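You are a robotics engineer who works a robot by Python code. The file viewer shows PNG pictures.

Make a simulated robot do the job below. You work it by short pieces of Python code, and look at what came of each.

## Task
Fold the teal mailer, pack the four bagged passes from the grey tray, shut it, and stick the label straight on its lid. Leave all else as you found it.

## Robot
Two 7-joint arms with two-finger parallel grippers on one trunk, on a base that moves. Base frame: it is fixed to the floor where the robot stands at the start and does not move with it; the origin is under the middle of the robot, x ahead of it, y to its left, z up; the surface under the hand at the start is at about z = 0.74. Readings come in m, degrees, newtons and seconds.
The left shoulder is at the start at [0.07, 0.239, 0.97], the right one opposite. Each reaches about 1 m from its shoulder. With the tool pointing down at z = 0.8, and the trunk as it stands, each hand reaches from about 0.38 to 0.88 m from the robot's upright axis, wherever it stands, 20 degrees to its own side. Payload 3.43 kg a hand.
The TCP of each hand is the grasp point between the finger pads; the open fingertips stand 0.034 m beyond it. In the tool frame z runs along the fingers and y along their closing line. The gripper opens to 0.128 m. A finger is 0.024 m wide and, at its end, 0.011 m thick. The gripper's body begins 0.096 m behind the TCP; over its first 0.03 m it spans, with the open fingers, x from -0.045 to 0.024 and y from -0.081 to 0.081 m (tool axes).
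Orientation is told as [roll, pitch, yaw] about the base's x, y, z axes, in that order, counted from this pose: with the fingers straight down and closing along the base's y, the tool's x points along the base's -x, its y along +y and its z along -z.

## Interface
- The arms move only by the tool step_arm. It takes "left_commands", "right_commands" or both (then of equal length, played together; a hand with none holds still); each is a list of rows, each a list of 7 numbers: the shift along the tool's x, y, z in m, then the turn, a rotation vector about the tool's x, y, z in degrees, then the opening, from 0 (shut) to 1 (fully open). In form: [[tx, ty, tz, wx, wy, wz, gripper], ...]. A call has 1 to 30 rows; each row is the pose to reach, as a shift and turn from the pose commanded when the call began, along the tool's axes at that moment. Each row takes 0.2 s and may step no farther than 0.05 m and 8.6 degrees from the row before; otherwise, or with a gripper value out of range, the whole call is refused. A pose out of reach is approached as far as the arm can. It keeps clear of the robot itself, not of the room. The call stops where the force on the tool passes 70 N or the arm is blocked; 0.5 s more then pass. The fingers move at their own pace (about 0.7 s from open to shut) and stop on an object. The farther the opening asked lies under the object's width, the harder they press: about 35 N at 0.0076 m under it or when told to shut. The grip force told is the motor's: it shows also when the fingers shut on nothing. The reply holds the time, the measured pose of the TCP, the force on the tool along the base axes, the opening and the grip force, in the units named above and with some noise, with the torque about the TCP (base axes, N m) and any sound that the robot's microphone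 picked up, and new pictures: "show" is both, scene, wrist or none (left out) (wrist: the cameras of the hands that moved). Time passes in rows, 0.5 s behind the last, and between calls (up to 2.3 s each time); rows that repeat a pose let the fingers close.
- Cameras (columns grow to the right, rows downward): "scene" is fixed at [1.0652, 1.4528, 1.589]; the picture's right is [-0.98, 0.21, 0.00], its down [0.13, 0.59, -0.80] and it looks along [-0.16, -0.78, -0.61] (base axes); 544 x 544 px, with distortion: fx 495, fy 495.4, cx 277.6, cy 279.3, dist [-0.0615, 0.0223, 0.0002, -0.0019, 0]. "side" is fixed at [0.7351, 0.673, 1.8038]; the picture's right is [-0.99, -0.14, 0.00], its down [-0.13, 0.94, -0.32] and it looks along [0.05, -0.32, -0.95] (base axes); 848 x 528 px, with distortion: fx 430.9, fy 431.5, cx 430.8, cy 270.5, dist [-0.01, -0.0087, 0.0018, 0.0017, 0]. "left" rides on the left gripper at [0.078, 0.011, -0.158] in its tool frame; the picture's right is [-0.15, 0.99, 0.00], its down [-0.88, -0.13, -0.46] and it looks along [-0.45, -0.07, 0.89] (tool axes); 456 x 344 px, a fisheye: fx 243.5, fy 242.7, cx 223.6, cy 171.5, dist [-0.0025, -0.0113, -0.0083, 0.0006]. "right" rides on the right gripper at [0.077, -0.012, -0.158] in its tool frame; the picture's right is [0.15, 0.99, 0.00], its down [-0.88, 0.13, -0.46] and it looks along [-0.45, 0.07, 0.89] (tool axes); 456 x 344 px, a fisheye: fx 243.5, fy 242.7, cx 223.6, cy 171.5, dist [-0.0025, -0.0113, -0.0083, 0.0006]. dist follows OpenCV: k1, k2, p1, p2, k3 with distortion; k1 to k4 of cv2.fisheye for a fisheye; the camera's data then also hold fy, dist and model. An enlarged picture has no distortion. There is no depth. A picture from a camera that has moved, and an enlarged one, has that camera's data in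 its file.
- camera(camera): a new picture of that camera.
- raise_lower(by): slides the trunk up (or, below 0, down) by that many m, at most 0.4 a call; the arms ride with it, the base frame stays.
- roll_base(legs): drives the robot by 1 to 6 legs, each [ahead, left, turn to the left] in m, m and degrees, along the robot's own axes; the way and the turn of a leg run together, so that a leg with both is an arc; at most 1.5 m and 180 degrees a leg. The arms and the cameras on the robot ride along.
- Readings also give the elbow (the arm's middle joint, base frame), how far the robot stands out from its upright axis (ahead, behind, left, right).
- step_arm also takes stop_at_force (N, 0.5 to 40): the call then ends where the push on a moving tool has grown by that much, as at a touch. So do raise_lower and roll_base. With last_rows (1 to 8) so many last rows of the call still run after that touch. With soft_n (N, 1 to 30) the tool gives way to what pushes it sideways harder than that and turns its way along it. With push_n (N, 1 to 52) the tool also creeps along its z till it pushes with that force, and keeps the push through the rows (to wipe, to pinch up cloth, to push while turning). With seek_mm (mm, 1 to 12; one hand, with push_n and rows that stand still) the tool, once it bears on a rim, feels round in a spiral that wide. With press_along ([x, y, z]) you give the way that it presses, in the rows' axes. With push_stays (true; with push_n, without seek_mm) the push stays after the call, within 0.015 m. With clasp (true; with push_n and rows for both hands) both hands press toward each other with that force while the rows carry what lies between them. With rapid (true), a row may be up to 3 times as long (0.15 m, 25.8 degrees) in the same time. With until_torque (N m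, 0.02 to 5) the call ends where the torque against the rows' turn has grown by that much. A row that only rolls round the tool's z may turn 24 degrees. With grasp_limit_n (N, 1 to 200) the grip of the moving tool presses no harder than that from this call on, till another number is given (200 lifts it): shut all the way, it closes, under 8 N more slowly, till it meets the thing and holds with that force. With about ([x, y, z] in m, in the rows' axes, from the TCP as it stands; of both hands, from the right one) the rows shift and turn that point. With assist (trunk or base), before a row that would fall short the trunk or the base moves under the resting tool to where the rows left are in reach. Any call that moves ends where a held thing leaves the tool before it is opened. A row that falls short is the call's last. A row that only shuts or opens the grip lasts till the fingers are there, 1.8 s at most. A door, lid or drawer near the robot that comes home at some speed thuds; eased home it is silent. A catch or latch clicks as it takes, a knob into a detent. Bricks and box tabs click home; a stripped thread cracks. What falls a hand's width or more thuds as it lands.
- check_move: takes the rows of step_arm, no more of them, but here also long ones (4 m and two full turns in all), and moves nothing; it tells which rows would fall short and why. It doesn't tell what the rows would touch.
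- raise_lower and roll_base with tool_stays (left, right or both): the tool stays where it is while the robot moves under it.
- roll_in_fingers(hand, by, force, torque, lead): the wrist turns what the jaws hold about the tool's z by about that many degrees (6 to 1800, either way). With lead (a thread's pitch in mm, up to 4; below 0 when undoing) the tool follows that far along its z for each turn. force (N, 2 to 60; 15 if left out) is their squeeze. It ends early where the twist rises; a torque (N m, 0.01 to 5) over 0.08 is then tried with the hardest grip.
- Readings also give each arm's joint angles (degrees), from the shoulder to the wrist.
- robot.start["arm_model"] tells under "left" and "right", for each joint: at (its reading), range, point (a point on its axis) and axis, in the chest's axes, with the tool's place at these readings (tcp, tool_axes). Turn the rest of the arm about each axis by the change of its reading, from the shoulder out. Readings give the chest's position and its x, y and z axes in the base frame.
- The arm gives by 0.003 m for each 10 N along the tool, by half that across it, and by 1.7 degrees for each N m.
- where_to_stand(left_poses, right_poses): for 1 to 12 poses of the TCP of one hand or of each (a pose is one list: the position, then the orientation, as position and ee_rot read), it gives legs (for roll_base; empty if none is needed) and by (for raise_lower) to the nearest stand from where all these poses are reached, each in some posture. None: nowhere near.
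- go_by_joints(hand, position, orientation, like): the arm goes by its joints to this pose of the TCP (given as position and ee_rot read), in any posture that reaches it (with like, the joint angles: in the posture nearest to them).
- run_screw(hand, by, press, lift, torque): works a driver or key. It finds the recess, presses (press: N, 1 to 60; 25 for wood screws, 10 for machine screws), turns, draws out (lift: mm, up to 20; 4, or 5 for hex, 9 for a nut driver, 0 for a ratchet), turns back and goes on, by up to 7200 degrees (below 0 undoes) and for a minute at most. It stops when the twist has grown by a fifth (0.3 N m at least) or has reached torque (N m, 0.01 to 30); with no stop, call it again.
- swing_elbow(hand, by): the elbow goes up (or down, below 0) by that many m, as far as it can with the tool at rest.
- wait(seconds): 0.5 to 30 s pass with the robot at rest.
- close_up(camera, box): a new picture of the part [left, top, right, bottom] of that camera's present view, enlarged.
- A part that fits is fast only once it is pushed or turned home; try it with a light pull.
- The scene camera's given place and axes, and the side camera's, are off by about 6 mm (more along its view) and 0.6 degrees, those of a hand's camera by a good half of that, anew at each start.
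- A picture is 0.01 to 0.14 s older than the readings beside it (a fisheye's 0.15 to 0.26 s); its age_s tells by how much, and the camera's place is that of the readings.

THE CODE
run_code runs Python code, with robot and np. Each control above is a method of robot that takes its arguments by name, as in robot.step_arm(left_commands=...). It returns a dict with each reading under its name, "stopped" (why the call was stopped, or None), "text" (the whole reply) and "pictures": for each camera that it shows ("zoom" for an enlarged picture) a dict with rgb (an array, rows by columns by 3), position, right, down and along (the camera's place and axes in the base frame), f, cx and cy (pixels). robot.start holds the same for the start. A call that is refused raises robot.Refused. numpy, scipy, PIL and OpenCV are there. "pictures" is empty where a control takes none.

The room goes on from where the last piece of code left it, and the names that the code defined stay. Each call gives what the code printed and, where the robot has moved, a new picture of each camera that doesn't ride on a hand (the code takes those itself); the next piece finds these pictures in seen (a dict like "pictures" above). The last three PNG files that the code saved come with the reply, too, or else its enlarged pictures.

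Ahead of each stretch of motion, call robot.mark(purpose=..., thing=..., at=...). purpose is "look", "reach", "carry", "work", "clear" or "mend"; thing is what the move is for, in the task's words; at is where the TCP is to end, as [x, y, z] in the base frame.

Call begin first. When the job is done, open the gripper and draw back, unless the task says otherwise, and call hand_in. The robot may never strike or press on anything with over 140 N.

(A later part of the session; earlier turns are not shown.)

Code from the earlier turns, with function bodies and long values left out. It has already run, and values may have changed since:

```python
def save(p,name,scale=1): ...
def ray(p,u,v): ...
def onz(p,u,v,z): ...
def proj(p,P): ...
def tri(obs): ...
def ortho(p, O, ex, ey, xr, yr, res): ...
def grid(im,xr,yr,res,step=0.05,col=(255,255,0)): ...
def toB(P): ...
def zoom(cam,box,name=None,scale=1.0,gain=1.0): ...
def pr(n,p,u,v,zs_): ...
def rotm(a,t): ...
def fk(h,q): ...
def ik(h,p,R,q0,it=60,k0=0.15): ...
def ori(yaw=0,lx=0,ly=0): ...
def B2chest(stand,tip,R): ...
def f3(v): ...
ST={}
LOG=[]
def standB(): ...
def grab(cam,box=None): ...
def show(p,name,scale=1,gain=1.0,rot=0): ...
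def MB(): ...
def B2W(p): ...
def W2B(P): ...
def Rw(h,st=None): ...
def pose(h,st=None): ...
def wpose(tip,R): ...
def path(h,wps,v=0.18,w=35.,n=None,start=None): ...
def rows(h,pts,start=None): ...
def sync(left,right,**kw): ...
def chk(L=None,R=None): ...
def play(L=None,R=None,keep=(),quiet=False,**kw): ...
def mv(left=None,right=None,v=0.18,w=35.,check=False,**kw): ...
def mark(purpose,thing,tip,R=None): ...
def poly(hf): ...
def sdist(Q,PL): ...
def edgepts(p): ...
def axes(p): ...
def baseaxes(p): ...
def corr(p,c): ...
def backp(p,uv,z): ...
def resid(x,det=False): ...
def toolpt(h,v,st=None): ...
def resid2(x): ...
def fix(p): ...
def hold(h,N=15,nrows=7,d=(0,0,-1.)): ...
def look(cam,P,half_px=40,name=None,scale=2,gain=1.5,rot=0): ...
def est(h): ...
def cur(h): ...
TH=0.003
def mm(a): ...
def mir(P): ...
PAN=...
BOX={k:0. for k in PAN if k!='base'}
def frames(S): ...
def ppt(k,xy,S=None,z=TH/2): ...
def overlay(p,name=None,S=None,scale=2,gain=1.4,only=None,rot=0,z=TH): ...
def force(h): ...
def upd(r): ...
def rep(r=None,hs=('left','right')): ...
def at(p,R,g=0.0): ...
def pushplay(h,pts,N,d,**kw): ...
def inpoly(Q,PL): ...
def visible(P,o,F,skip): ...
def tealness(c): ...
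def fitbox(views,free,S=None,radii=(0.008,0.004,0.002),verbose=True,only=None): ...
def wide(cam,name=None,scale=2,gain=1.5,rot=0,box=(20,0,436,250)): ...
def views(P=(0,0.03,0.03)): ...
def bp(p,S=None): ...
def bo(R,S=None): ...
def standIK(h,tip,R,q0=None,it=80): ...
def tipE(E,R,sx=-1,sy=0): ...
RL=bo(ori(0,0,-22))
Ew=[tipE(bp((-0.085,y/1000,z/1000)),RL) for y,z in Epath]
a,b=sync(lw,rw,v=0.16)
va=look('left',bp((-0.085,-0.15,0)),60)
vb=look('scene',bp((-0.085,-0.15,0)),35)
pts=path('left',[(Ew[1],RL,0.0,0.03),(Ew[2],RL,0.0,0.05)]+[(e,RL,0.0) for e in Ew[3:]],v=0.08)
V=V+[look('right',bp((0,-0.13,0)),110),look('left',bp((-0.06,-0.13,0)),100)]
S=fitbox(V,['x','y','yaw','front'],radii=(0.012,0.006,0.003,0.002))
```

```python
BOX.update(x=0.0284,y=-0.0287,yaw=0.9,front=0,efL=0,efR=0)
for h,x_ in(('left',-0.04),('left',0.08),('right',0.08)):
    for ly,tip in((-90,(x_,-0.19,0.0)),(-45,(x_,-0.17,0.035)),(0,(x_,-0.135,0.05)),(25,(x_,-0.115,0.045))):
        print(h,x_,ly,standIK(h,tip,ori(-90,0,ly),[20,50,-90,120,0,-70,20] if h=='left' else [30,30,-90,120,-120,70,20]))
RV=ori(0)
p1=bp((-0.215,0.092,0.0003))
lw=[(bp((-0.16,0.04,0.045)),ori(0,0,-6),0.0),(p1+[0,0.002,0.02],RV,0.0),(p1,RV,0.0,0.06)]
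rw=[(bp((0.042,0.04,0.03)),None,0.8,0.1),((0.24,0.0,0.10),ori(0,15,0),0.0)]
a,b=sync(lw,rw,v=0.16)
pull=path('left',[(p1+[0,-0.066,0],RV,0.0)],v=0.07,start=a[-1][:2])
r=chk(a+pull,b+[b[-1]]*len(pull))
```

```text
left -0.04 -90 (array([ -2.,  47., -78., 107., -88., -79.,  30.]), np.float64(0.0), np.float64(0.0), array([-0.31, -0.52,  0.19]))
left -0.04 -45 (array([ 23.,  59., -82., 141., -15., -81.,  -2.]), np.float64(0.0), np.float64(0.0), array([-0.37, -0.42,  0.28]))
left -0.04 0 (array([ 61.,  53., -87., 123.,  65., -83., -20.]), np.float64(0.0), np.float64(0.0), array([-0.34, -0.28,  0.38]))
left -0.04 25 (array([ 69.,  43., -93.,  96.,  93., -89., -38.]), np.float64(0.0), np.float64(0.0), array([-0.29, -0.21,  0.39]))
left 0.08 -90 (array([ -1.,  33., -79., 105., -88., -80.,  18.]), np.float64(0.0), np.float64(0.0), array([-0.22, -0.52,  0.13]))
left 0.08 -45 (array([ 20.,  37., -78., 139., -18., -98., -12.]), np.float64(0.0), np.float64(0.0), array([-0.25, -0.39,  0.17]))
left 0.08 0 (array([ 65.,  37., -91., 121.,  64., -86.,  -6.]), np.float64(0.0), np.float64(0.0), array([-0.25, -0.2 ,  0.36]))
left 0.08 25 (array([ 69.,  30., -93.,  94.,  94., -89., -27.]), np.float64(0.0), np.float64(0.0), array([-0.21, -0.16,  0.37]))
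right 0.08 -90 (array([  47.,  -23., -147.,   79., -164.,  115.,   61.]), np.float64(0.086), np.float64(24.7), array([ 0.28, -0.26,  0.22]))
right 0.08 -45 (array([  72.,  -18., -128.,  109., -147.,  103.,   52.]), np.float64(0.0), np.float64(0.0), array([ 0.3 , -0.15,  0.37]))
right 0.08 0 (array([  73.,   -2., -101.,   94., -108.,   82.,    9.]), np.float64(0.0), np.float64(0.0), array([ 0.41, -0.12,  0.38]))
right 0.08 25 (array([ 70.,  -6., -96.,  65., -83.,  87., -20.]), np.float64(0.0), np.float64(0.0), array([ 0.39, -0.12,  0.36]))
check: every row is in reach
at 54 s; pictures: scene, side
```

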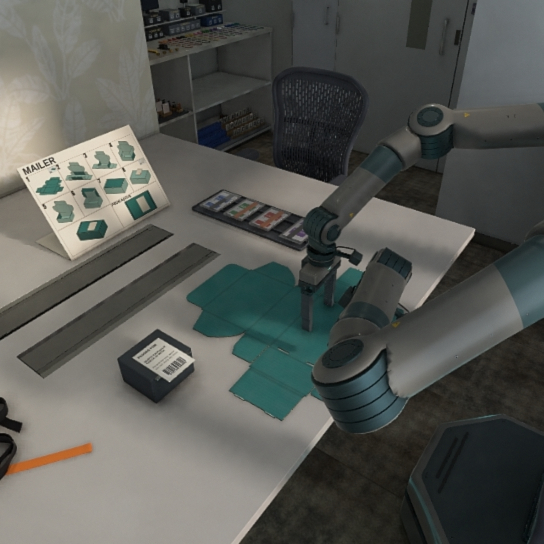

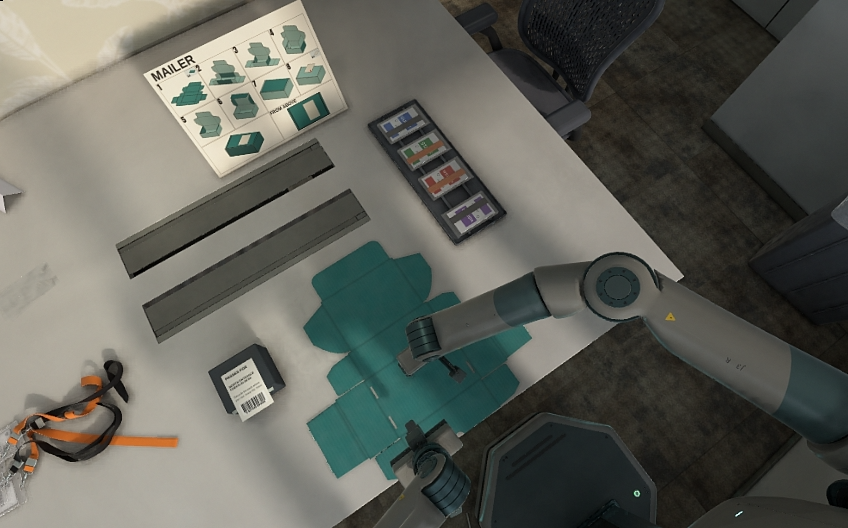

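```python
def Rx(d): return rotm([1,0,0],np.radians(d))
def Ry(d): return rotm([0,1,0],np.radians(d))
def Rz(d): return rotm([0,0,1],np.radians(d))
Sp=dict(BOX,x=0.0504,y=-0.0707)
def fw(th,xb,r,Rf,S):
    "pose of a pinch on the front wall at fold angle th"
    t=np.radians(th); return bp((xb,-0.076-r*np.cos(t),0.0015+r*np.sin(t)),S),bo(Rx(90-th)@Rf,S)
for yaw,q0 in((-90,[40,20,-100,120,-130,70,30]),(90,[40,20,-100,120,50,-70,30])):
  for lx in(25,40,55):
    q=q0
    for th in(0,30,60,90,120):
        tip,R=fw(th,0.05,0.05,ori(yaw,lx,0),Sp); o=standIK('right',tip,R,q); q=o[0]; print(yaw,lx,th,o)
print(standIK('left',bp((-0.123,0.313,0.003)),ori(0,0,-15)))
```

```text
-90 25 0 (array([  57.,  -23., -147.,  100., -164.,  115.,   71.]), np.float64(0.022), np.float64(39.2), array([ 0.28, -0.21,  0.28]))
-90 25 30 (array([  76.,  -23., -147.,  120., -164.,  105.,   76.]), np.float64(0.015), np.float64(13.2), array([ 0.28, -0.15,  0.39]))
-90 25 60 (array([  68.,   10., -116.,  125., -164.,   76.,   34.]), np.float64(0.003), np.float64(0.6), array([ 0.51, -0.13,  0.33]))
-90 25 90 (array([  70.,   16., -101.,  110., -118.,   57.,    8.]), np.float64(0.0), np.float64(0.0), array([ 0.55, -0.13,  0.36]))
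-90 25 120 (array([ 66.,  11., -92.,  79., -74.,  68., -25.]), np.float64(0.0), np.float64(0.0), array([ 0.51, -0.13,  0.33]))
-90 40 0 (array([  63.,  -23., -147.,  107., -164.,  115.,   77.]), np.float64(0.018), np.float64(49.1), array([ 0.28, -0.19,  0.31]))
-90 40 30 (array([  80.,  -23., -147.,  124., -164.,  101.,   86.]), np.float64(0.032), np.float64(28.7), array([ 0.28, -0.15,  0.41]))
-90 40 60 (array([  28.,   24.,  -75.,  125., -164.,   62.,  -16.]), np.float64(0.005), np.float64(1.4), array([ 0.6 , -0.32,  0.15]))
-90 40 90 (array([  44.,   23.,  -74.,  111., -122.,   61.,  -14.]), np.float64(0.0), np.float64(0.0), array([ 0.6 , -0.23,  0.22]))
-90 40 120 (array([ 51.,  18., -75.,  85., -82.,  66., -27.]), np.float64(0.0), np.float64(0.0), array([ 0.56, -0.19,  0.25]))
-90 55 0 (array([   1.,   24.,  -63.,   99., -139.,  -14., -119.]), np.float64(0.0), np.float64(0.0), array([ 0.61, -0.5 ,  0.11]))
-90 55 30 (array([ -14.,   11.,  -34.,  115., -135.,   34., -111.]), np.float64(0.0), np.float64(0.0), array([ 0.52, -0.6 ,  0.09]))
-90 55 60 (array([  -1.,   10.,  -34.,  119., -138.,   61.,  -71.]), np.float64(0.0), np.float64(0.0), array([ 0.52, -0.5 ,  0.08]))
-90 55 90 (array([  19.,   17.,  -44.,  109., -118.,   67.,  -42.]), np.float64(0.0), np.float64(0.0), array([ 0.56, -0.36,  0.12]))
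-90 55 120 (array([ 33.,  17., -53.,  88., -89.,  69., -34.]), np.float64(0.0), np.float64(0.0), array([ 0.56, -0.28,  0.17]))
90 25 0 (array([  18.,   15., -103.,   95.,  -78.,  -74.,   13.]), np.float64(0.0), np.float64(0.0), array([ 0.54, -0.39,  0.11]))
90 25 30 (array([ 13.,  17., -83., 119., -39., -69., -15.]), np.float64(0.0), np.float64(0.0), array([ 0.55, -0.43,  0.1 ]))
90 25 60 (array([ 24.,  13., -71., 125.,   7., -87., -19.]), np.float64(0.0), np.float64(0.0), array([ 0.53, -0.34,  0.12]))
90 25 90 (array([ 44.,  14., -70., 110.,  53., -83.,  -9.]), np.float64(0.0), np.float64(0.0), array([ 0.53, -0.22,  0.21]))
90 25 120 (array([ 54.,  10., -74.,  79.,  91., -81., -23.]), np.float64(0.0), np.float64(0.0), array([ 0.5 , -0.17,  0.27]))
90 40 0 (array([  24.,   22., -105.,   99.,  -82.,  -60.,   20.]), np.float64(0.0), np.float64(0.0), array([ 0.59, -0.36,  0.13]))
90 40 30 (array([ 23.,  26., -90., 120., -35., -53.,  -3.]), np.float64(0.0), np.float64(0.0), array([ 0.62, -0.37,  0.14]))
90 40 60 (array([ 35.,  25., -83., 125.,  13., -60.,  -7.]), np.float64(0.0), np.float64(0.0), array([ 0.61, -0.29,  0.18]))
90 40 90 (array([ 47.,  24., -78., 111.,  59., -58., -11.]), np.float64(0.0), np.float64(0.0), array([ 0.6 , -0.22,  0.24]))
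90 40 120 (array([ 50.,  17., -73.,  85.,  96., -68., -27.]), np.float64(0.0), np.float64(0.0), array([ 0.56, -0.2 ,  0.25]))
90 55 0 (array([  28.,   27., -103.,   99.,  -92.,  -43.,   33.]), np.float64(0.0), np.float64(0.0), array([ 0.63, -0.34,  0.16]))
90 55 30 (array([ 29.,  31., -94., 115., -41., -31.,  11.]), np.float64(0.0), np.float64(0.0), array([ 0.66, -0.34,  0.17]))
90 55 60 (array([ 45.,  32., -97., 119.,   5., -31.,   8.]), np.float64(0.0), np.float64(0.0), array([ 0.66, -0.25,  0.24]))
90 55 90 (array([  67.,   27., -111.,  109.,   57.,  -14.,    1.]), np.float64(0.0), np.float64(0.0), array([ 0.63, -0.16,  0.34]))
90 55 120 (array([  80.,   15., -132.,   88.,   11.,   28.,   86.]), np.float64(0.0), np.float64(0.0), array([ 0.55, -0.11,  0.42]))
(array([ 70.,  14., -81.,  18.,  79., -58.,   5.]), np.float64(0.015), np.float64(0.1), array([-0.09, -0.12,  0.37]))
at 54 s; pictures: none, as the robot has not moved
```

```python
RP=ori(0,0,-25)
p1=tipE(bp((-0.124,0.2995,0.0003)),RP,sx=1)
lw=[(bp((-0.115,0.2,0.045)),RP,0.0),(p1+[0,0.002,0.02],RP,0.0),(p1,RP,0.0,0.06)]
rw=[(bp((0.042,0.04,0.035)),None,0.8,0.1),((0.26,-0.13,0.13),ori(10,15,-10),0.3)]
a,b=sync(lw,rw,v=0.2)
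pull=path('left',[(p1+[0.023,-0.046,0],RP,0.0),(p1+[0.02,-0.04,0.03],RP,0.0)],v=0.07,start=a[-1][:2])
r=chk(a+pull,b+[b[-1]]*len(pull))
if 'every row' in r['text']:
    mark('reach','teal mailer',p1,RP)
    r=play(a,b)
```

```text
check: every row is in reach
t 57.2 stopped: None
  L tip [-95.9 279.    4.8] z [ 0.004  0.418 -0.909] y [-1.     0.006 -0.002] F [ 0.8 -1.   1.8] M [-0.06 -0.02 -0.01] w 0.0001 27.4 q [ 66  26 -81  46  65 -51  24] elb [-0.18 -0.15  0.35]
  R tip [ 261.1 -130.6  127.7] z [-0.261  0.175 -0.949] y [-0.954 -0.197  0.226] F [-0.   0.4  0. ] M [ 0.01  0.01 -0.03] w 0.0386 0.0 q [ 100   25 -126  132 -125   50  -71] elb [ 0.61 -0.12  0.56]
at 57 s; pictures: scene, side
```

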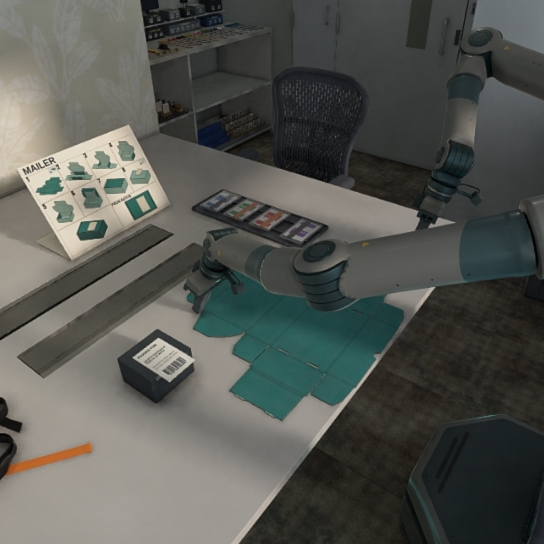

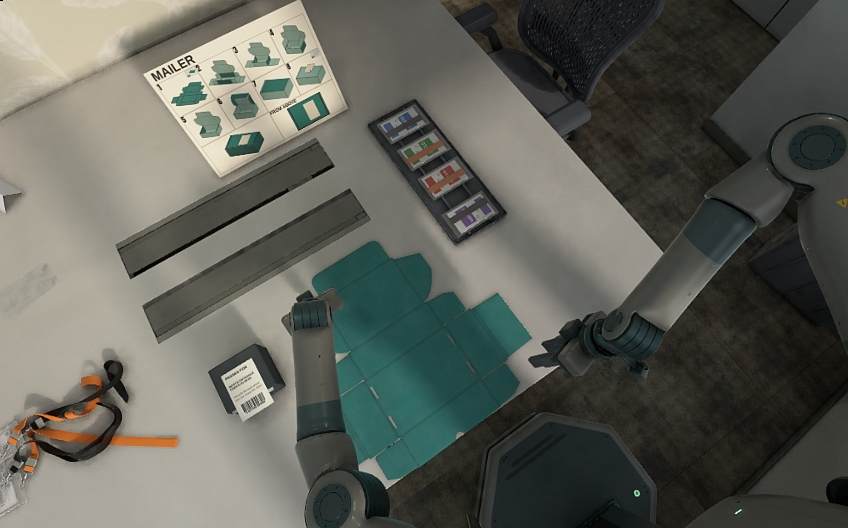

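```python
va=look('left',bp((-0.12,0.29,0)),60,'a.png')
p,R=pose('left'); p=p+[0,0,0.0006]
mark('carry','teal mailer',p+[0.021,-0.046,0],RP)
r=mv(left=[(p+[0.0,-0.003,0],RP,0.0,0.03),(p+[0.021,-0.047,0],RP,0.0),(p+[0.015,-0.04,0.035],RP,0.0)],v=0.06)
BOX.update(x=0.05,y=-0.07)
V=views(bp((0,0.05,0.02))); S=fitbox(V,['x','y','yaw'],radii=(0.025,0.012,0.006,0.002)); overlay(V[0],'b.png',S,scale=1.4)
```

```text
t 59.7 stopped: None
  L tip [-81.4 240.2  42.1] z [-0.004  0.426 -0.905] y [-1.    -0.003  0.003] F [ 0.1 -0.8 -0.9] M [0.01 0.01 0.01] w 0.0001 27.0 q [ 68  34 -83  66  59 -57  39] elb [-0.23 -0.17  0.37]
fit {'x': '46.4(0.2)', 'y': '-68.4(0.1)', 'yaw': '1.7(0.0)'} n 1316 med 1.35
at 60 s; pictures: scene, side, a.png, b.png
```

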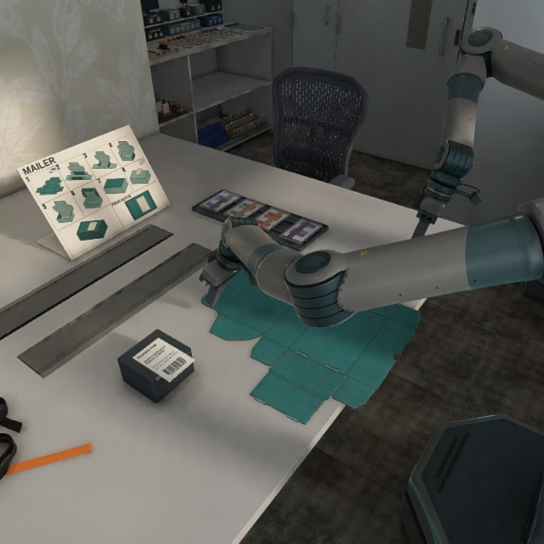

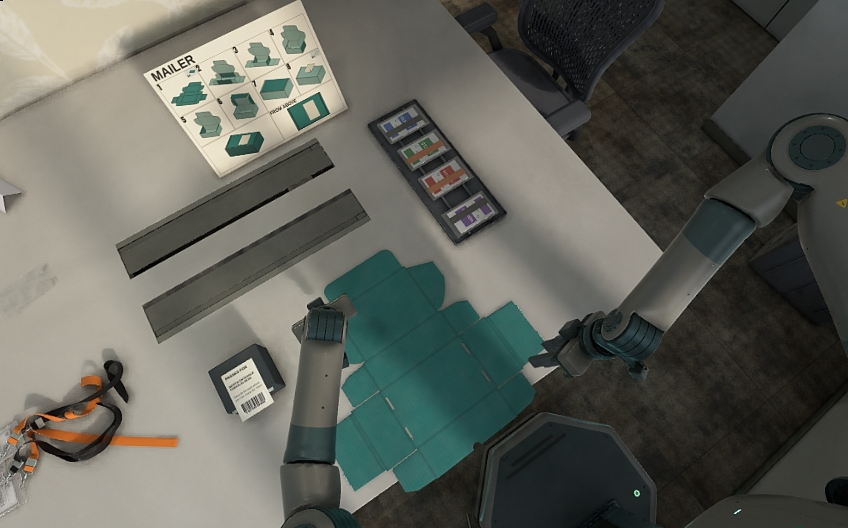

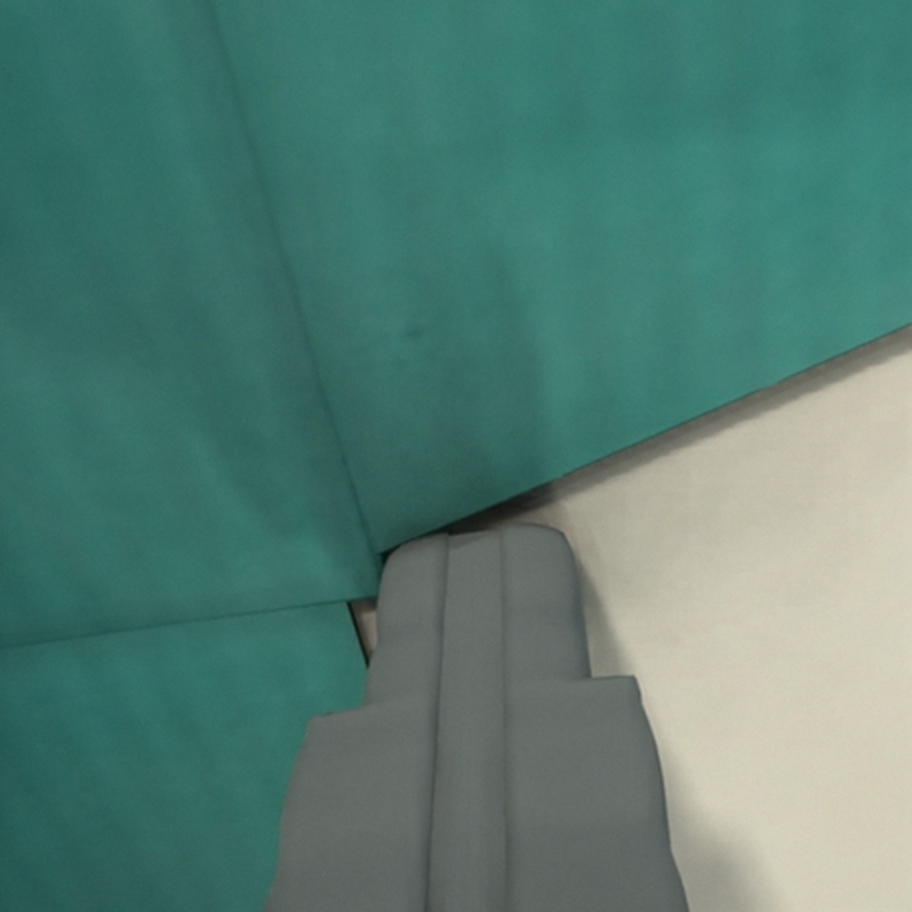

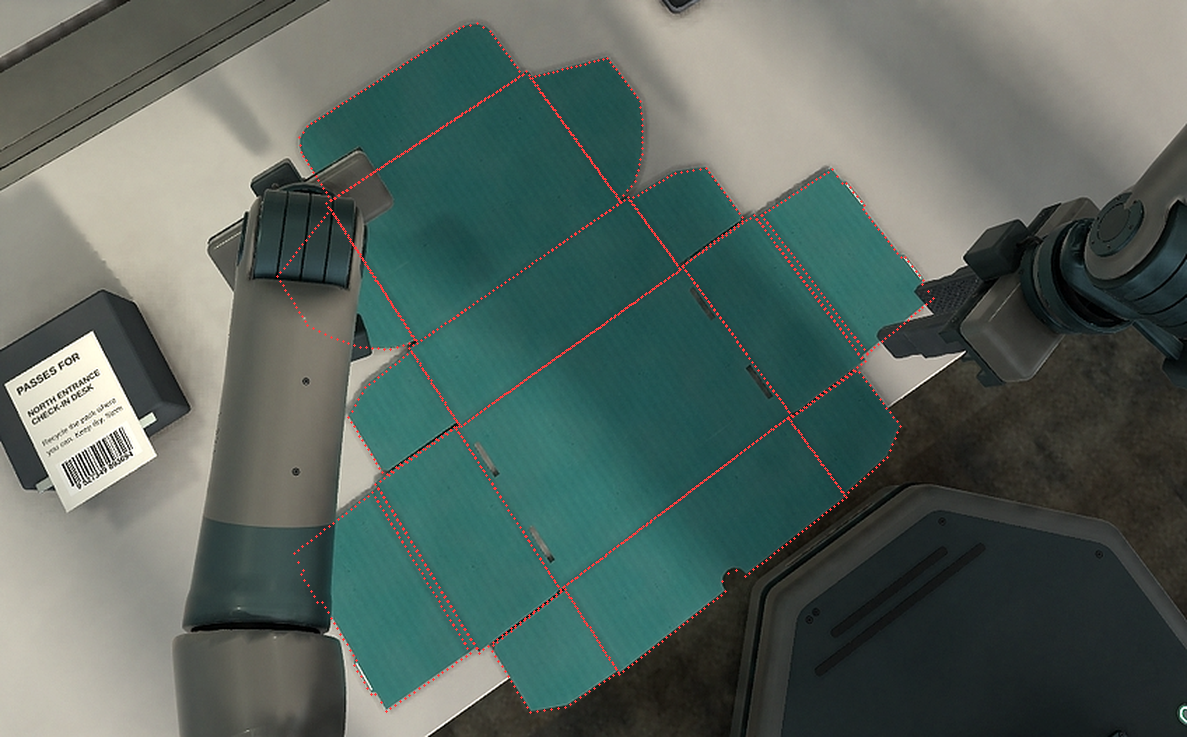

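```python
BOX.update(S)
def chestB():
    Rc=MB().T@np.array(ST['chest axes']).T; return Rc,W2B(ST['chest position'])
def fkB(h,q):
    t,R,P,A=fk(h,q); Rc,c=chestB(); return Rc@(t+0.034*R[:,2])+c,Rc@R,P@Rc.T+c
HANDPTS=np.array([(sx*.012,sy*.03,0) for sx in(-1,1) for sy in(-1,1)]+[(x_,y_,z_) for x_ in(-.03,.024) for y_ in(-.07,.07) for z_ in(-.13,-.165)]+[(-.045,0,-.14),(.095,0,-.19),(.07,0,-.175)])
def jpath(h,q1,n=12):
    q0=np.array(ST[h+'_joint angles'])
    for s in np.linspace(0,1,n):
        tip,R,P=fkB(h,q0+s*(np.array(q1)-q0)); H=HANDPTS@R.T+tip; over=H[H[:,1]>-0.23]
        print(round(s,2),'tip',tip.round(3),'wrist',P[5].round(2),'elbow',P[3].round(2),'lowest over table',round(over[:,2].min(),3) if len(over) else None)
RfR=ori(90,35,0)
tipG,RG=fw(0,0.05,0.052,RfR,BOX)
pre=tipG-0.075*RG[:,2]+[0,0,0.01]
o=standIK('right',pre,RG,[24,22,-105,99,-82,-60,20]); print(pre,o)
jpath('right',o[0])
```

```text
[ 0.1449 -0.255   0.0115] (array([  8.,  27., -94., 105., -91., -56.,  15.]), np.float64(0.0), np.float64(0.0), array([ 0.63, -0.47,  0.11]))
0.0 tip [ 0.263 -0.133  0.129] wrist [ 0.33 -0.18  0.38] elbow [ 0.62 -0.12  0.56] lowest over table 0.119
0.09 tip [ 0.211 -0.19   0.101] wrist [ 0.33 -0.18  0.35] elbow [ 0.62 -0.11  0.5 ] lowest over table 0.088
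0.18 tip [ 0.162 -0.24   0.092] wrist [ 0.32 -0.19  0.31] elbow [ 0.62 -0.12  0.44] lowest over table 0.103
0.27 tip [ 0.117 -0.28   0.096] wrist [ 0.31 -0.2   0.27] elbow [ 0.62 -0.13  0.39] lowest over table 0.158
0.36 tip [ 0.079 -0.305  0.109] wrist [ 0.31 -0.22  0.23] elbow [ 0.62 -0.15  0.34] lowest over table 0.166
0.45 tip [ 0.051 -0.314  0.123] wrist [ 0.3  -0.24  0.19] elbow [ 0.62 -0.18  0.29] lowest over table 0.135
0.55 tip [ 0.033 -0.309  0.133] wrist [ 0.3  -0.27  0.15] elbow [ 0.62 -0.22  0.24] lowest over table 0.103
0.64 tip [ 0.028 -0.294  0.134] wrist [ 0.3  -0.3   0.12] elbow [ 0.62 -0.26  0.2 ] lowest over table 0.115
0.73 tip [ 0.037 -0.275  0.121] wrist [ 0.3  -0.34  0.09] elbow [ 0.62 -0.3   0.17] lowest over table None
0.82 tip [ 0.059 -0.258  0.094] wrist [ 0.3  -0.38  0.06] elbow [ 0.62 -0.35  0.14] lowest over table None
0.91 tip [ 0.095 -0.249  0.054] wrist [ 0.3  -0.42  0.03] elbow [ 0.63 -0.41  0.12] lowest over table None
1.0 tip [ 0.143 -0.257  0.005] wrist [ 0.31 -0.47  0.01] elbow [ 0.63 -0.46  0.11] lowest over table None
at 60 s; pictures: none, as the robot has not moved
```

```python
mark('reach','teal mailer',tipG,RG)
p,o_=wpose(pre,RG)
r=upd(robot.go_by_joints(hand='right',position=p,orientation=o_,like=[18,24,-102,103,-85,-58,18])); rep(r)
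va=wide('right'); overlay(va,'a.png',rot=90)
```

```text
t 64.5 stopped: None
  L tip [-83.2 238.5  42.6] z [-0.004  0.426 -0.905] y [-1.    -0.003  0.003] F [0.7 0.3 0. ] M [ 0.01 -0.01  0.02] w 0.0001 27.6 q [ 68  34 -83  66  59 -57  39] elb [-0.23 -0.17  0.37]
  R tip [ 145.4 -254.2   12.3] z [-0.596  0.803 -0.   ] y [-0.001 -0.001 -1.   ] F [ 0.6 -0.   0.4] M [-0.02  0.01  0.02] w 0.0386 0.1 q [ 12  27 -99 105 -90 -60  15] elb [ 0.62 -0.44  0.12]
at 64 s; pictures: scene, side, a.png
```

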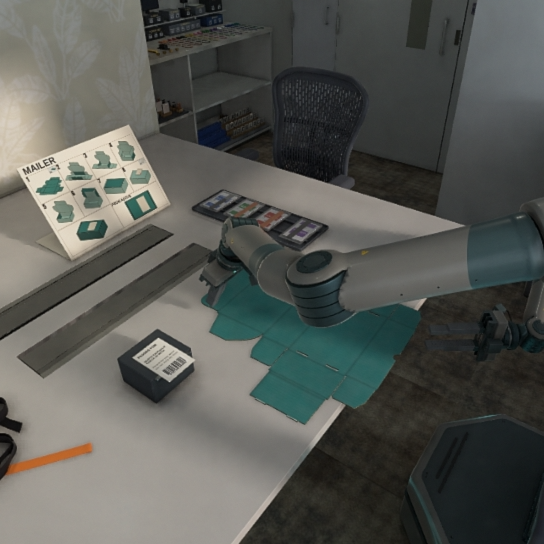

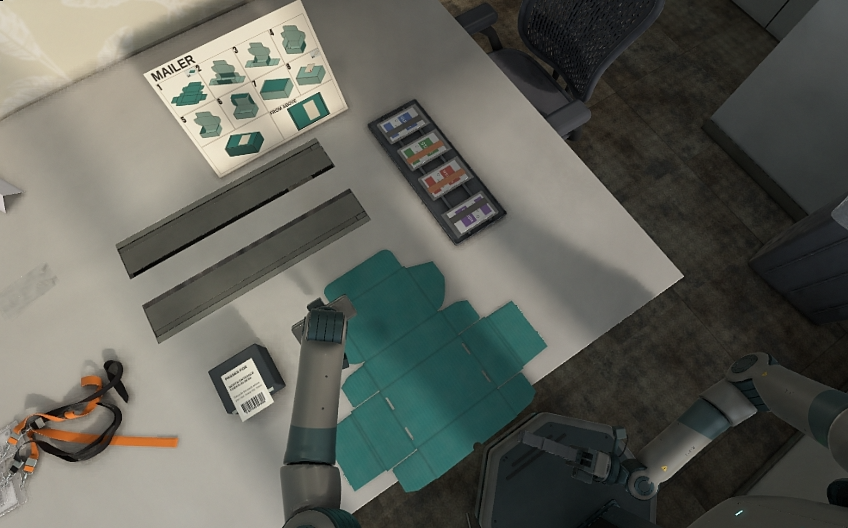

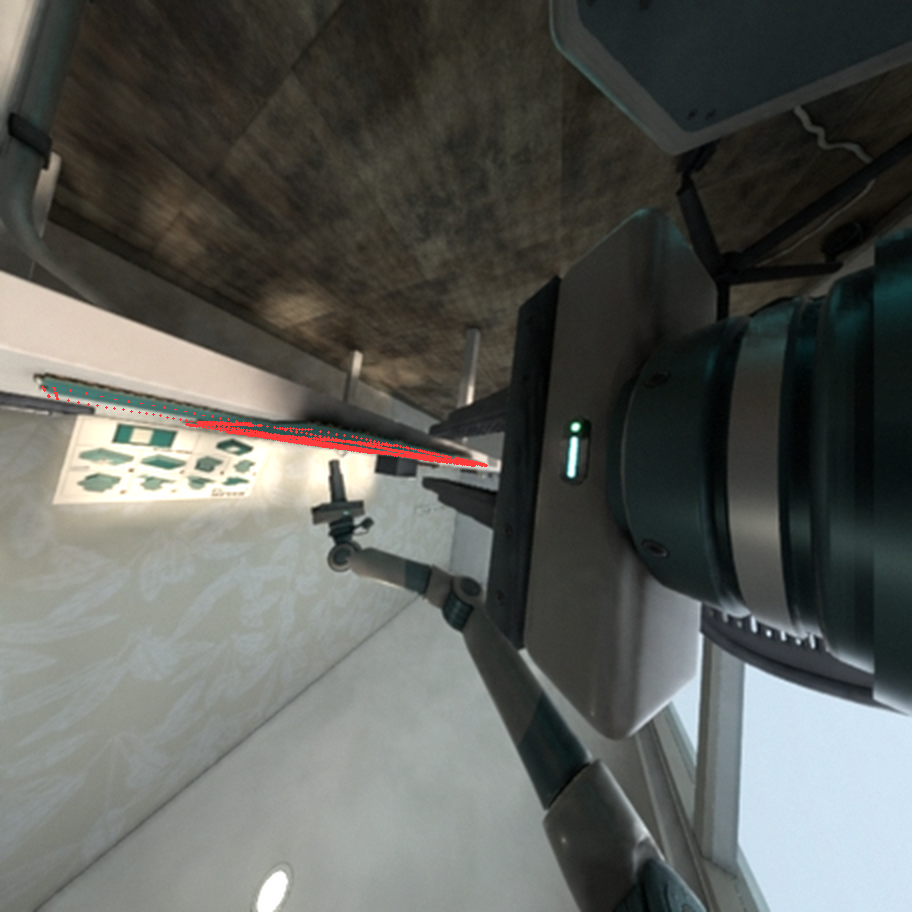

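```python
pts=path('right',[(tipG-0.045*RG[:,2],RG,0.3),(tipG,RG,0.25)],v=0.07)+[(tipG,RG,0.0)]*2
r=play(R=pts,keep=['right'])
mark('work','teal mailer',*fw(115,0.05,0.052,RfR,BOX))
pts=[(*fw(th,0.05,0.052,RfR,BOX),0.0) for th in(3,8,14,20,25,25,25,25)]
r=play(R=pts,keep=['right'])
BOX['front']=25
V=views(bp((0,0.0,0.02))); S=fitbox(V,['x','y','yaw','front'],radii=(0.012,0.006,0.002)); overlay(V[3],'a.png',S,rot=-90)
vb=look('scene',bp((0.0,-0.09,0.01)),60); overlay(vb,'b.png',S,scale=1.7)
```

```text
t 66.7 stopped: None
  R tip [ 100.1 -194.8    2.3] z [-0.595  0.804  0.002] y [-0.001  0.001 -1.   ] F [ 0.2 -0.1  1.2] M [ 0.06 -0.05  0.05] w 0.0025 35.2 q [ 16  21 -96  98 -85 -57  16] elb [ 0.58 -0.41  0.11]
t 68.4 stopped: None
  R tip [ 100.  -191.1   22.7] z [-0.594  0.73  -0.339] y [ 0.012 -0.413 -0.911] F [0.3 0.4 1.6] M [ 0.46  0.08 -0.05] w 0.0026 34.4 q [ 19  23 -91 118 -45 -58  -4] elb [ 0.6  -0.39  0.12]
fit {'x': '47.0(0.2)', 'y': '-66.3(0.1)', 'yaw': '1.5(0.0)', 'front': '22.2(0.2)'} n 1153 med 1.01
at 68 s; pictures: scene, side, a.png, b.png
```

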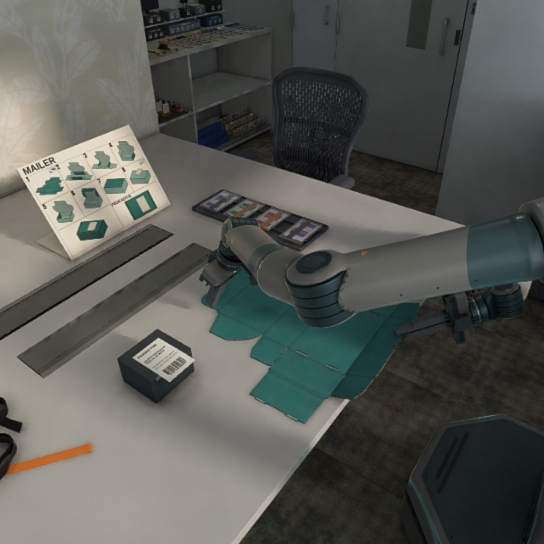

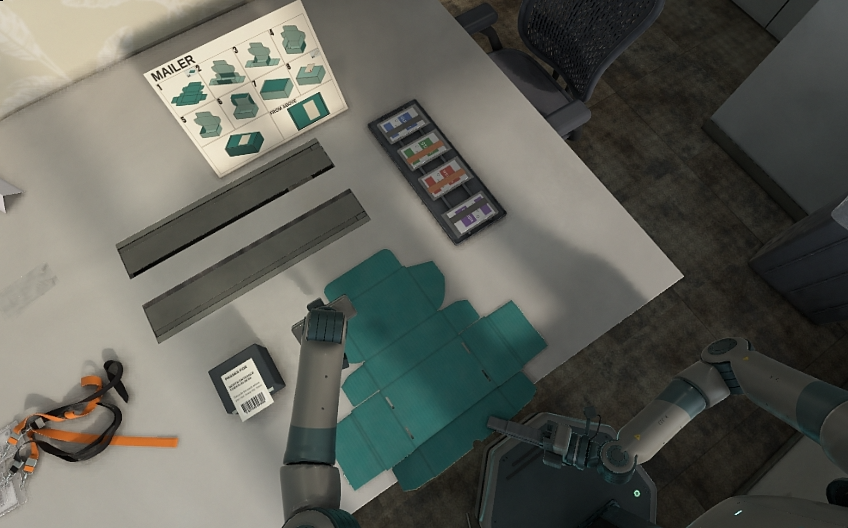

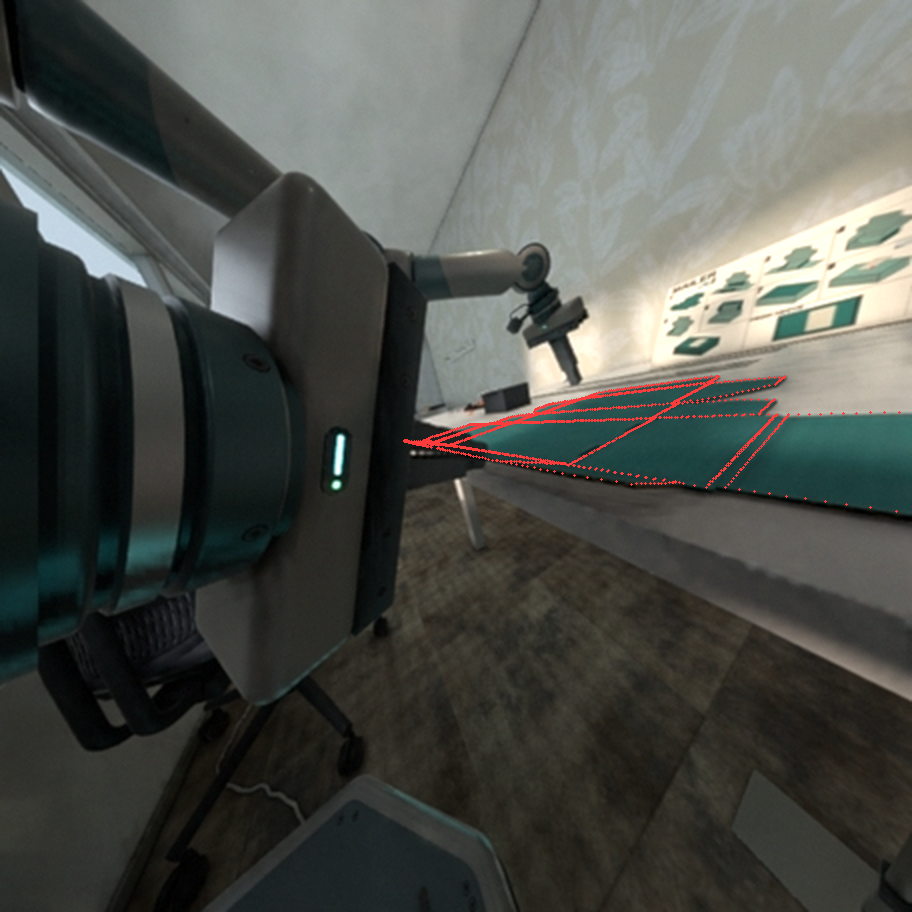

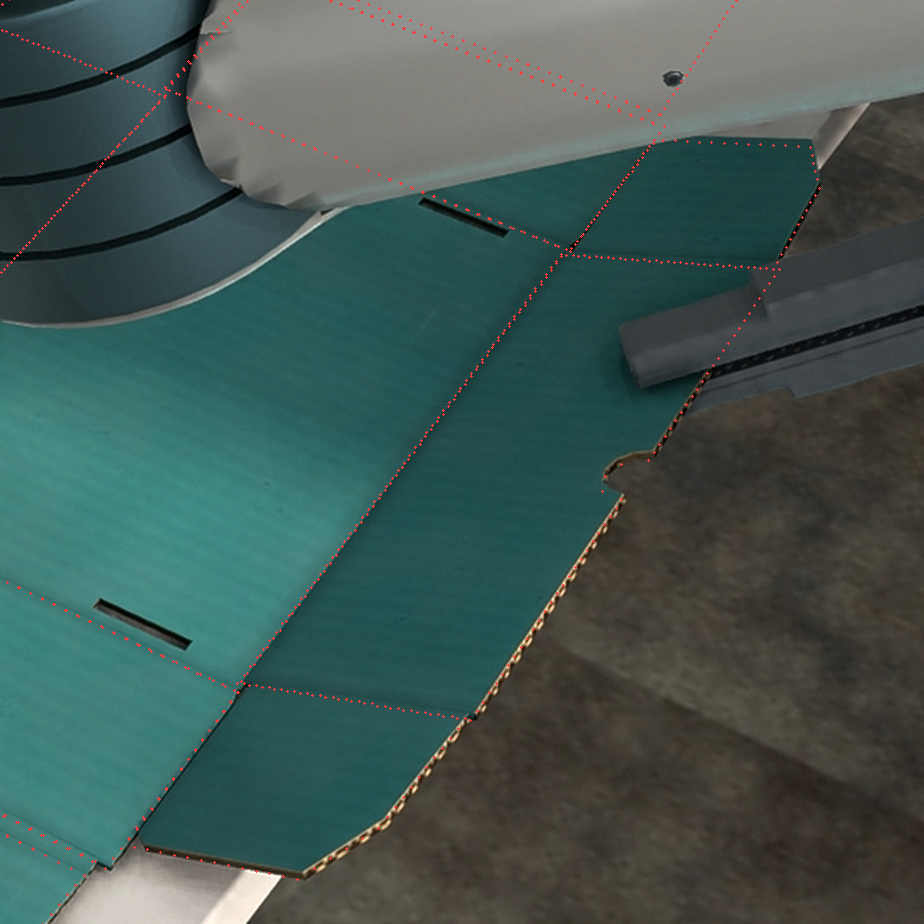

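```python
SF=dict(BOX)
def creaseM(h,pt):
    p,R=pose(h); tcp=p-0.034*R[:,2]; return np.array(ST[h+'_moment'])@MB()+np.cross(tcp-pt,force(h))
print(creaseM('right',bp((0.05,-0.076,0.0015))))
pts=[(*fw(th,0.05,0.052,RfR,SF),0.0) for th in list(np.linspace(25,120,14)[1:])+[120,120]]
r=chk(R=pts)
if 'every row' in r['text']:
    r=play(R=pts,keep=['right']); print(creaseM('right',bp((0.05,-0.076,0.0015))))
    BOX['front']=117
    V=views(bp((0,0.0,0.02))); S=fitbox(V,['x','y','yaw','front'],radii=(0.012,0.006,0.002)); overlay(V[0],'a.png',S,scale=1.4)
    pts=[(*fw(th,0.05,0.052,RfR,SF),0.0) for th in [114,107,100,94,90,90,90,90]]
    r=play(R=pts,keep=['right']); print(creaseM('right',bp((0.05,-0.076,0.0015))))
    BOX['front']=90
    V=views(bp((0,0.0,0.02))); S=fitbox(V,['x','y','yaw','front'],radii=(0.012,0.006,0.002)); overlay(V[1],'b.png',S,scale=1.7)
```

```text
[ 0.328   0.0522 -0.0197]
check: every row is in reach
t 71.6 stopped: None
  R tip [  96.7 -117.5   49. ] z [-0.559 -0.431 -0.708] y [ 0.034 -0.866  0.5  ] F [0.9 0.6 3.5] M [0.07 0.2  0.08] w 0.0024 35.2 q [ 50  14 -69  84  92 -76 -25] elb [ 0.53 -0.19  0.24]
[0.1695 0.2066 0.0547]
fit {'x': '44.9(0.1)', 'y': '-71.8(0.1)', 'yaw': '2.5(0.0)', 'front': '120.6(0.1)'} n 1191 med 0.87
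t 73.4 stopped: None
  R tip [  98.8 -144.5   55.6] z [-0.573 -0.02  -0.819] y [ 0.029 -1.     0.004] F [-1.5 -0.7  7. ] M [-0.01  0.22  0.  ] w 0.0024 34.8 q [ 48  21 -76 112  57 -66  -9] elb [ 0.59 -0.21  0.24]
[ 0.0453 -0.0446 -0.0152]
fit {'x': '45.3(0.2)', 'y': '-69.9(0.1)', 'yaw': '1.7(0.0)', 'front': '90.9(0.2)'} n 1091 med 1.26
at 73 s; pictures: scene, side, a.png, b.png
```

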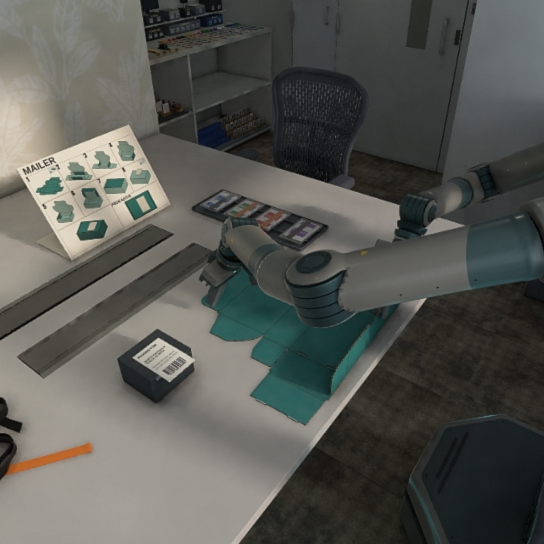

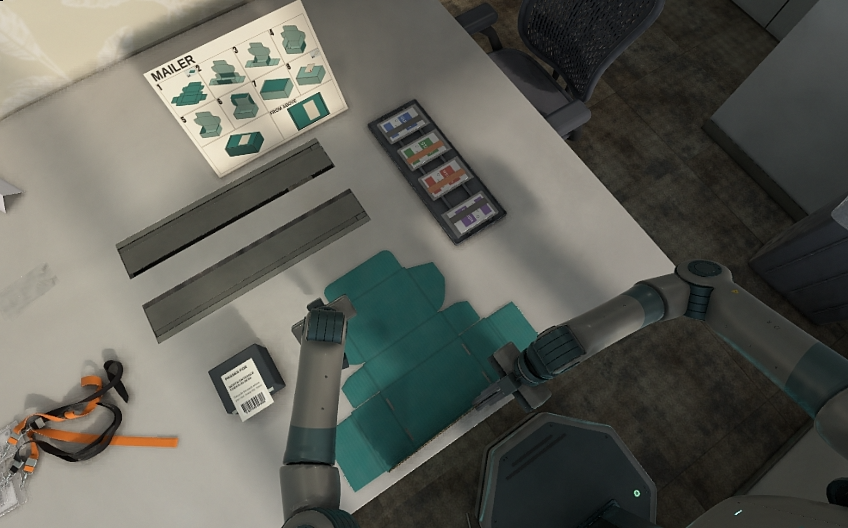

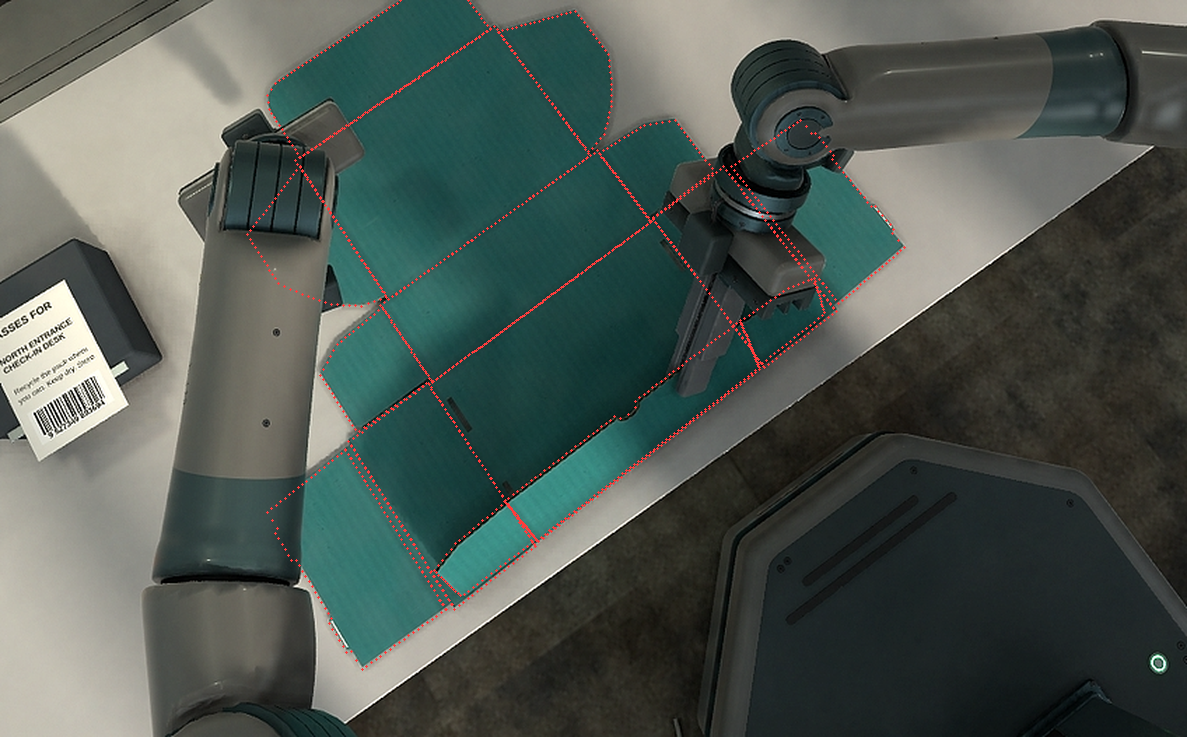

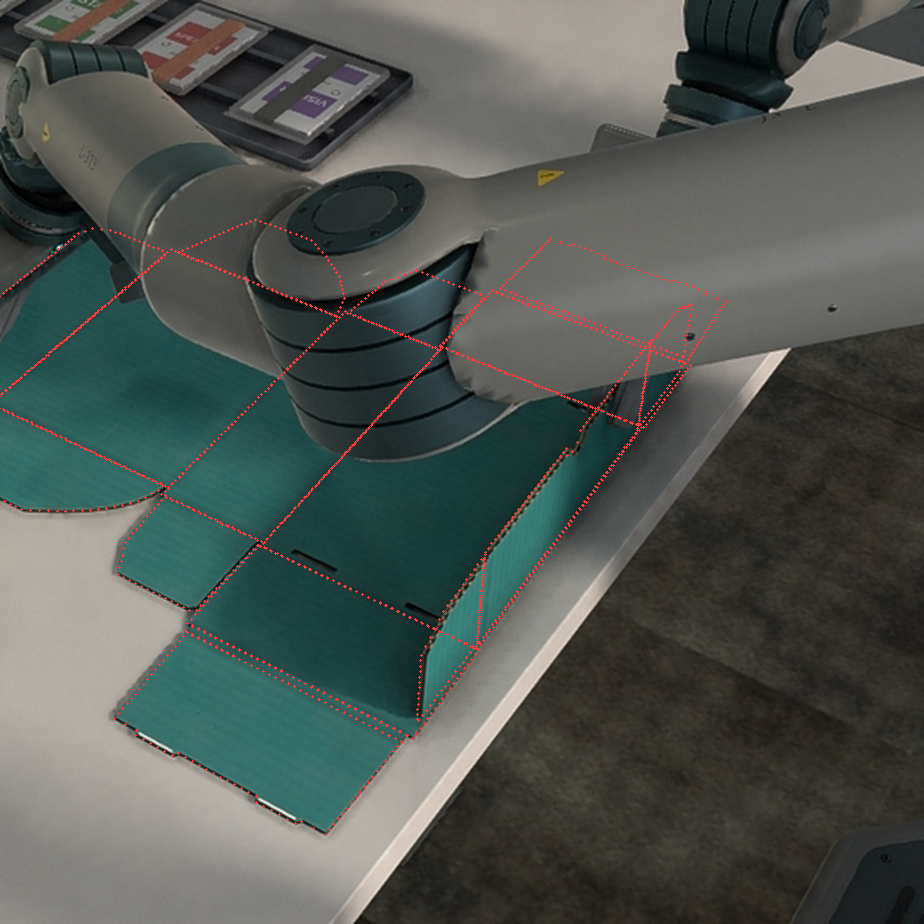

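```python
BOX.update(S); BOX['front']=90.
def boxpts(x0,x1,y0,y1,z0,z1,st=0.008):
    g=[np.linspace(a,b,max(2,int(np.ceil((b-a)/st))+1)) for a,b in((x0,x1),(y0,y1),(z0,z1))]
    P=np.stack(np.meshgrid(*g,indexing='ij'),-1); m=np.ones(P.shape[:3],bool); m[1:-1,1:-1,1:-1]=False; return P[m]
def cyl(r,z0,z1):
    a=np.linspace(0,2*np.pi,20,endpoint=False); return np.array([(r*np.cos(t),r*np.sin(t),z) for t in a for z in np.arange(z0,z1+1e-6,0.012)])
_u=np.random.default_rng(0).normal(size=(300,3)); _u/=np.linalg.norm(_u,axis=1,keepdims=True)
def handparts(h,g):
    w=0.064*g; cy=0.011 if h=='left' else -0.012
    f=np.vstack([boxpts(-.012,.012,w,w+.011,-.035,0,.006),boxpts(-.0135,.0135,w,w+.017,-.128,-.035)])
    return {'finger':np.vstack([f,f*[1,-1,1]]),
      'body':np.vstack([boxpts(-.024,.024,-.072,.072,-.168,-.128),boxpts(-.046,-.024,-.02,.02,-.168,-.128),cyl(.038,-.235,-.168)]),
      'wrist':_u*0.058+[0,0,-.27],
      'cam':np.vstack([boxpts(.066,.1,cy-.016,cy+.016,-.222,-.186),boxpts(.038,.07,cy-.007,cy+.007,-.215,-.2)])}
def pdist(P,k,F):
    R,t=F[k]; L=(P-t)@R; ol=PAN[k][3]; d2=np.abs(sdist(L[:,:2],ol)[0])*(~inpoly(L[:,:2],ol))
    return np.hypot(d2,L[:,2]-TH/2)-TH/2
OBST={'printer':((-0.385,0.138,0),(-0.25,0.262,0.075)),'tray':((0.285,0.208,0),(0.47,0.69,0.025))}
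def clear(h,tip,R,g,S,elbow=None,thr=0.02):
    F=frames(S); out=[]
    parts={n:P@R.T+tip for n,P in handparts(h,g).items()}
    if elbow is not None:
        w=tip-0.27*R[:,2]; parts['forearm']=np.vstack([w+s*(elbow-w)+_u[:80]*0.052 for s in np.linspace(0.1,1,9)])
    for n,P in parts.items():
        for k in PAN:
            d=pdist(P,k,F).min()
            if d<thr: out.append('%s-%s %d'%(n,k,round(d*1000)))
        ov=P[P[:,1]>-0.181]
        if len(ov) and ov[:,2].min()<min(thr,0.01): out.append('%s-table %d'%(n,round(ov[:,2].min()*1000)))
        for k,(a,b) in OBST.items():
            d=np.linalg.norm(np.maximum(0,np.maximum(np.array(a)-P,P-np.array(b))),axis=1).min()
            if d<thr: out.append('%s-%s %d'%(n,k,round(d*1000)))
    return out
def handgap(a,b):
    from scipy.spatial import cKDTree
    A=np.vstack(list(handparts('left',a[2]).values()))@a[1].T+a[0]; Bp=np.vstack(list(handparts('right',b[2]).values()))@b[1].T+b[0]
    return round(cKDTree(A).query(Bp)[0].min()*1000)
# state with the base swung up by beta about the back crease
_frames0=frames
def frames(S):
    F=_frames0(S)
    if S.get('beta'):
        R0,t0=F['base']; Rb=Rx(-S['beta']); h=np.array([0,0.076,TH/2]); A=R0@Rb@R0.T; c=R0@h+t0
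        F={k:(A@R,A@(t-c)+c) for k,(R,t) in F.items()}
    return F
ST1=dict(BOX,x=0.12,y=-0.137,yaw=0.)
def arcR(beta,gam,S=ST1):
    b,g=np.radians([beta,gam]); Fp=np.array([0.052,0.076-0.152*np.cos(b),0.003+0.152*np.sin(b)])
    return bp(Fp+0.0525*np.array([0,np.sin(g),np.cos(g)]),S),bo(Rx(-gam)@RfR,S)
for Lname,(tipb,RL_) in {'lid-90':((-0.08,0.285,0.009),ori(-90,-30,0)),'wing-90':((-0.13,0.265,0.009),ori(-90,-30,0)),'wing-135':((-0.13,0.265,0.009),ori(-135,-25,0))}.items():
    tl=bp(tipb,ST1); o=standIK('left',tl,RL_); print(Lname,o)
    for beta,gam in((60,25),(90,30),(110,35),(130,40)):
        Sx=dict(ST1,beta=beta,back=beta,front=90-beta+gam); tr,Rr=arcR(beta,gam)
        print('  ',beta,clear('left',tl,RL_,0,Sx,o[3],0.03),handgap((tl,RL_,0),(tr,Rr,0.02)))
q=ST['right_joint angles']
for beta,gam in((0,0),(30,15),(60,25),(90,30),(110,35),(130,40)):
    o=standIK('right',*arcR(beta,gam),q); q=o[0]; print(beta,o)
```

```text
lid-90 (array([ 61.,  26., -71.,  48.,  97., -69., -79.]), np.float64(0.0), np.float64(0.0), array([-0.18, -0.17,  0.33]))
   60 ['finger-lid 0', 'finger-tuck 6', 'finger-wL 13', 'finger-table 3'] 247
   90 ['finger-lid 0', 'finger-tuck 6', 'finger-wL 13', 'finger-table 3'] 203
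   110 ['finger-lid 0', 'finger-tuck 6', 'finger-wL 13', 'finger-table 3'] 179
   130 ['finger-lid 0', 'finger-tuck 6', 'finger-wL 13', 'finger-table 3', 'body-front 19', 'body-efL 0'] 153
wing-90 (array([ 60.,  32., -71.,  53.,  99., -69., -80.]), np.float64(0.0), np.float64(0.0), array([-0.22, -0.19,  0.33]))
   60 ['finger-lid 17', 'finger-wL 0', 'finger-table 3'] 271
   90 ['finger-lid 17', 'finger-wL 0', 'finger-table 3'] 239
   110 ['finger-lid 17', 'finger-wL 0', 'finger-table 3'] 214
   130 ['finger-lid 17', 'finger-wL 0', 'finger-table 3', 'body-efL -1', 'body-oL 17', 'body-sL 19', 'body-iL 19'] 198
wing-135 (array([  62.,   32.,  -75.,   56.,   96.,  -68., -120.]), np.float64(0.0), np.float64(0.0), array([-0.22, -0.18,  0.34]))
   60 ['finger-lid 15', 'finger-wL -1', 'finger-table 2'] 281
   90 ['finger-lid 15', 'finger-wL -1', 'finger-table 2'] 232
   110 ['finger-lid 15', 'finger-wL -1', 'finger-table 2'] 203
   130 ['finger-lid 15', 'finger-wL -1', 'finger-table 2', 'body-efL 4', 'body-oL 29', 'body-sL 27', 'body-iL 24'] 182
0 (array([ 43.,  32., -78., 127.,  52., -66.,  -4.]), np.float64(0.0), np.float64(0.0), array([ 0.66, -0.26,  0.23]))
30 (array([ 55.,  31., -74., 119.,  81., -68.,  -6.]), np.float64(0.0), np.float64(0.0), array([ 0.65, -0.2 ,  0.3 ]))
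60 (array([ 63.,  27., -72., 103., 101., -73., -14.]), np.float64(0.0), np.float64(0.0), array([ 0.63, -0.17,  0.34]))
90 (array([ 67.,  21., -71.,  82., 110., -81., -25.]), np.float64(0.0), np.float64(0.0), array([ 0.59, -0.14,  0.36]))
110 (array([ 69.,  14., -70.,  60., 113., -89., -36.]), np.float64(0.0), np.float64(0.0), array([ 0.53, -0.12,  0.37]))
130 (array([  74.,   -6.,  -65.,   11.,  106., -103.,  -60.]), np.float64(0.0), np.float64(0.0), array([ 0.39, -0.11,  0.41]))
at 73 s; pictures: none, as the robot has not moved
```

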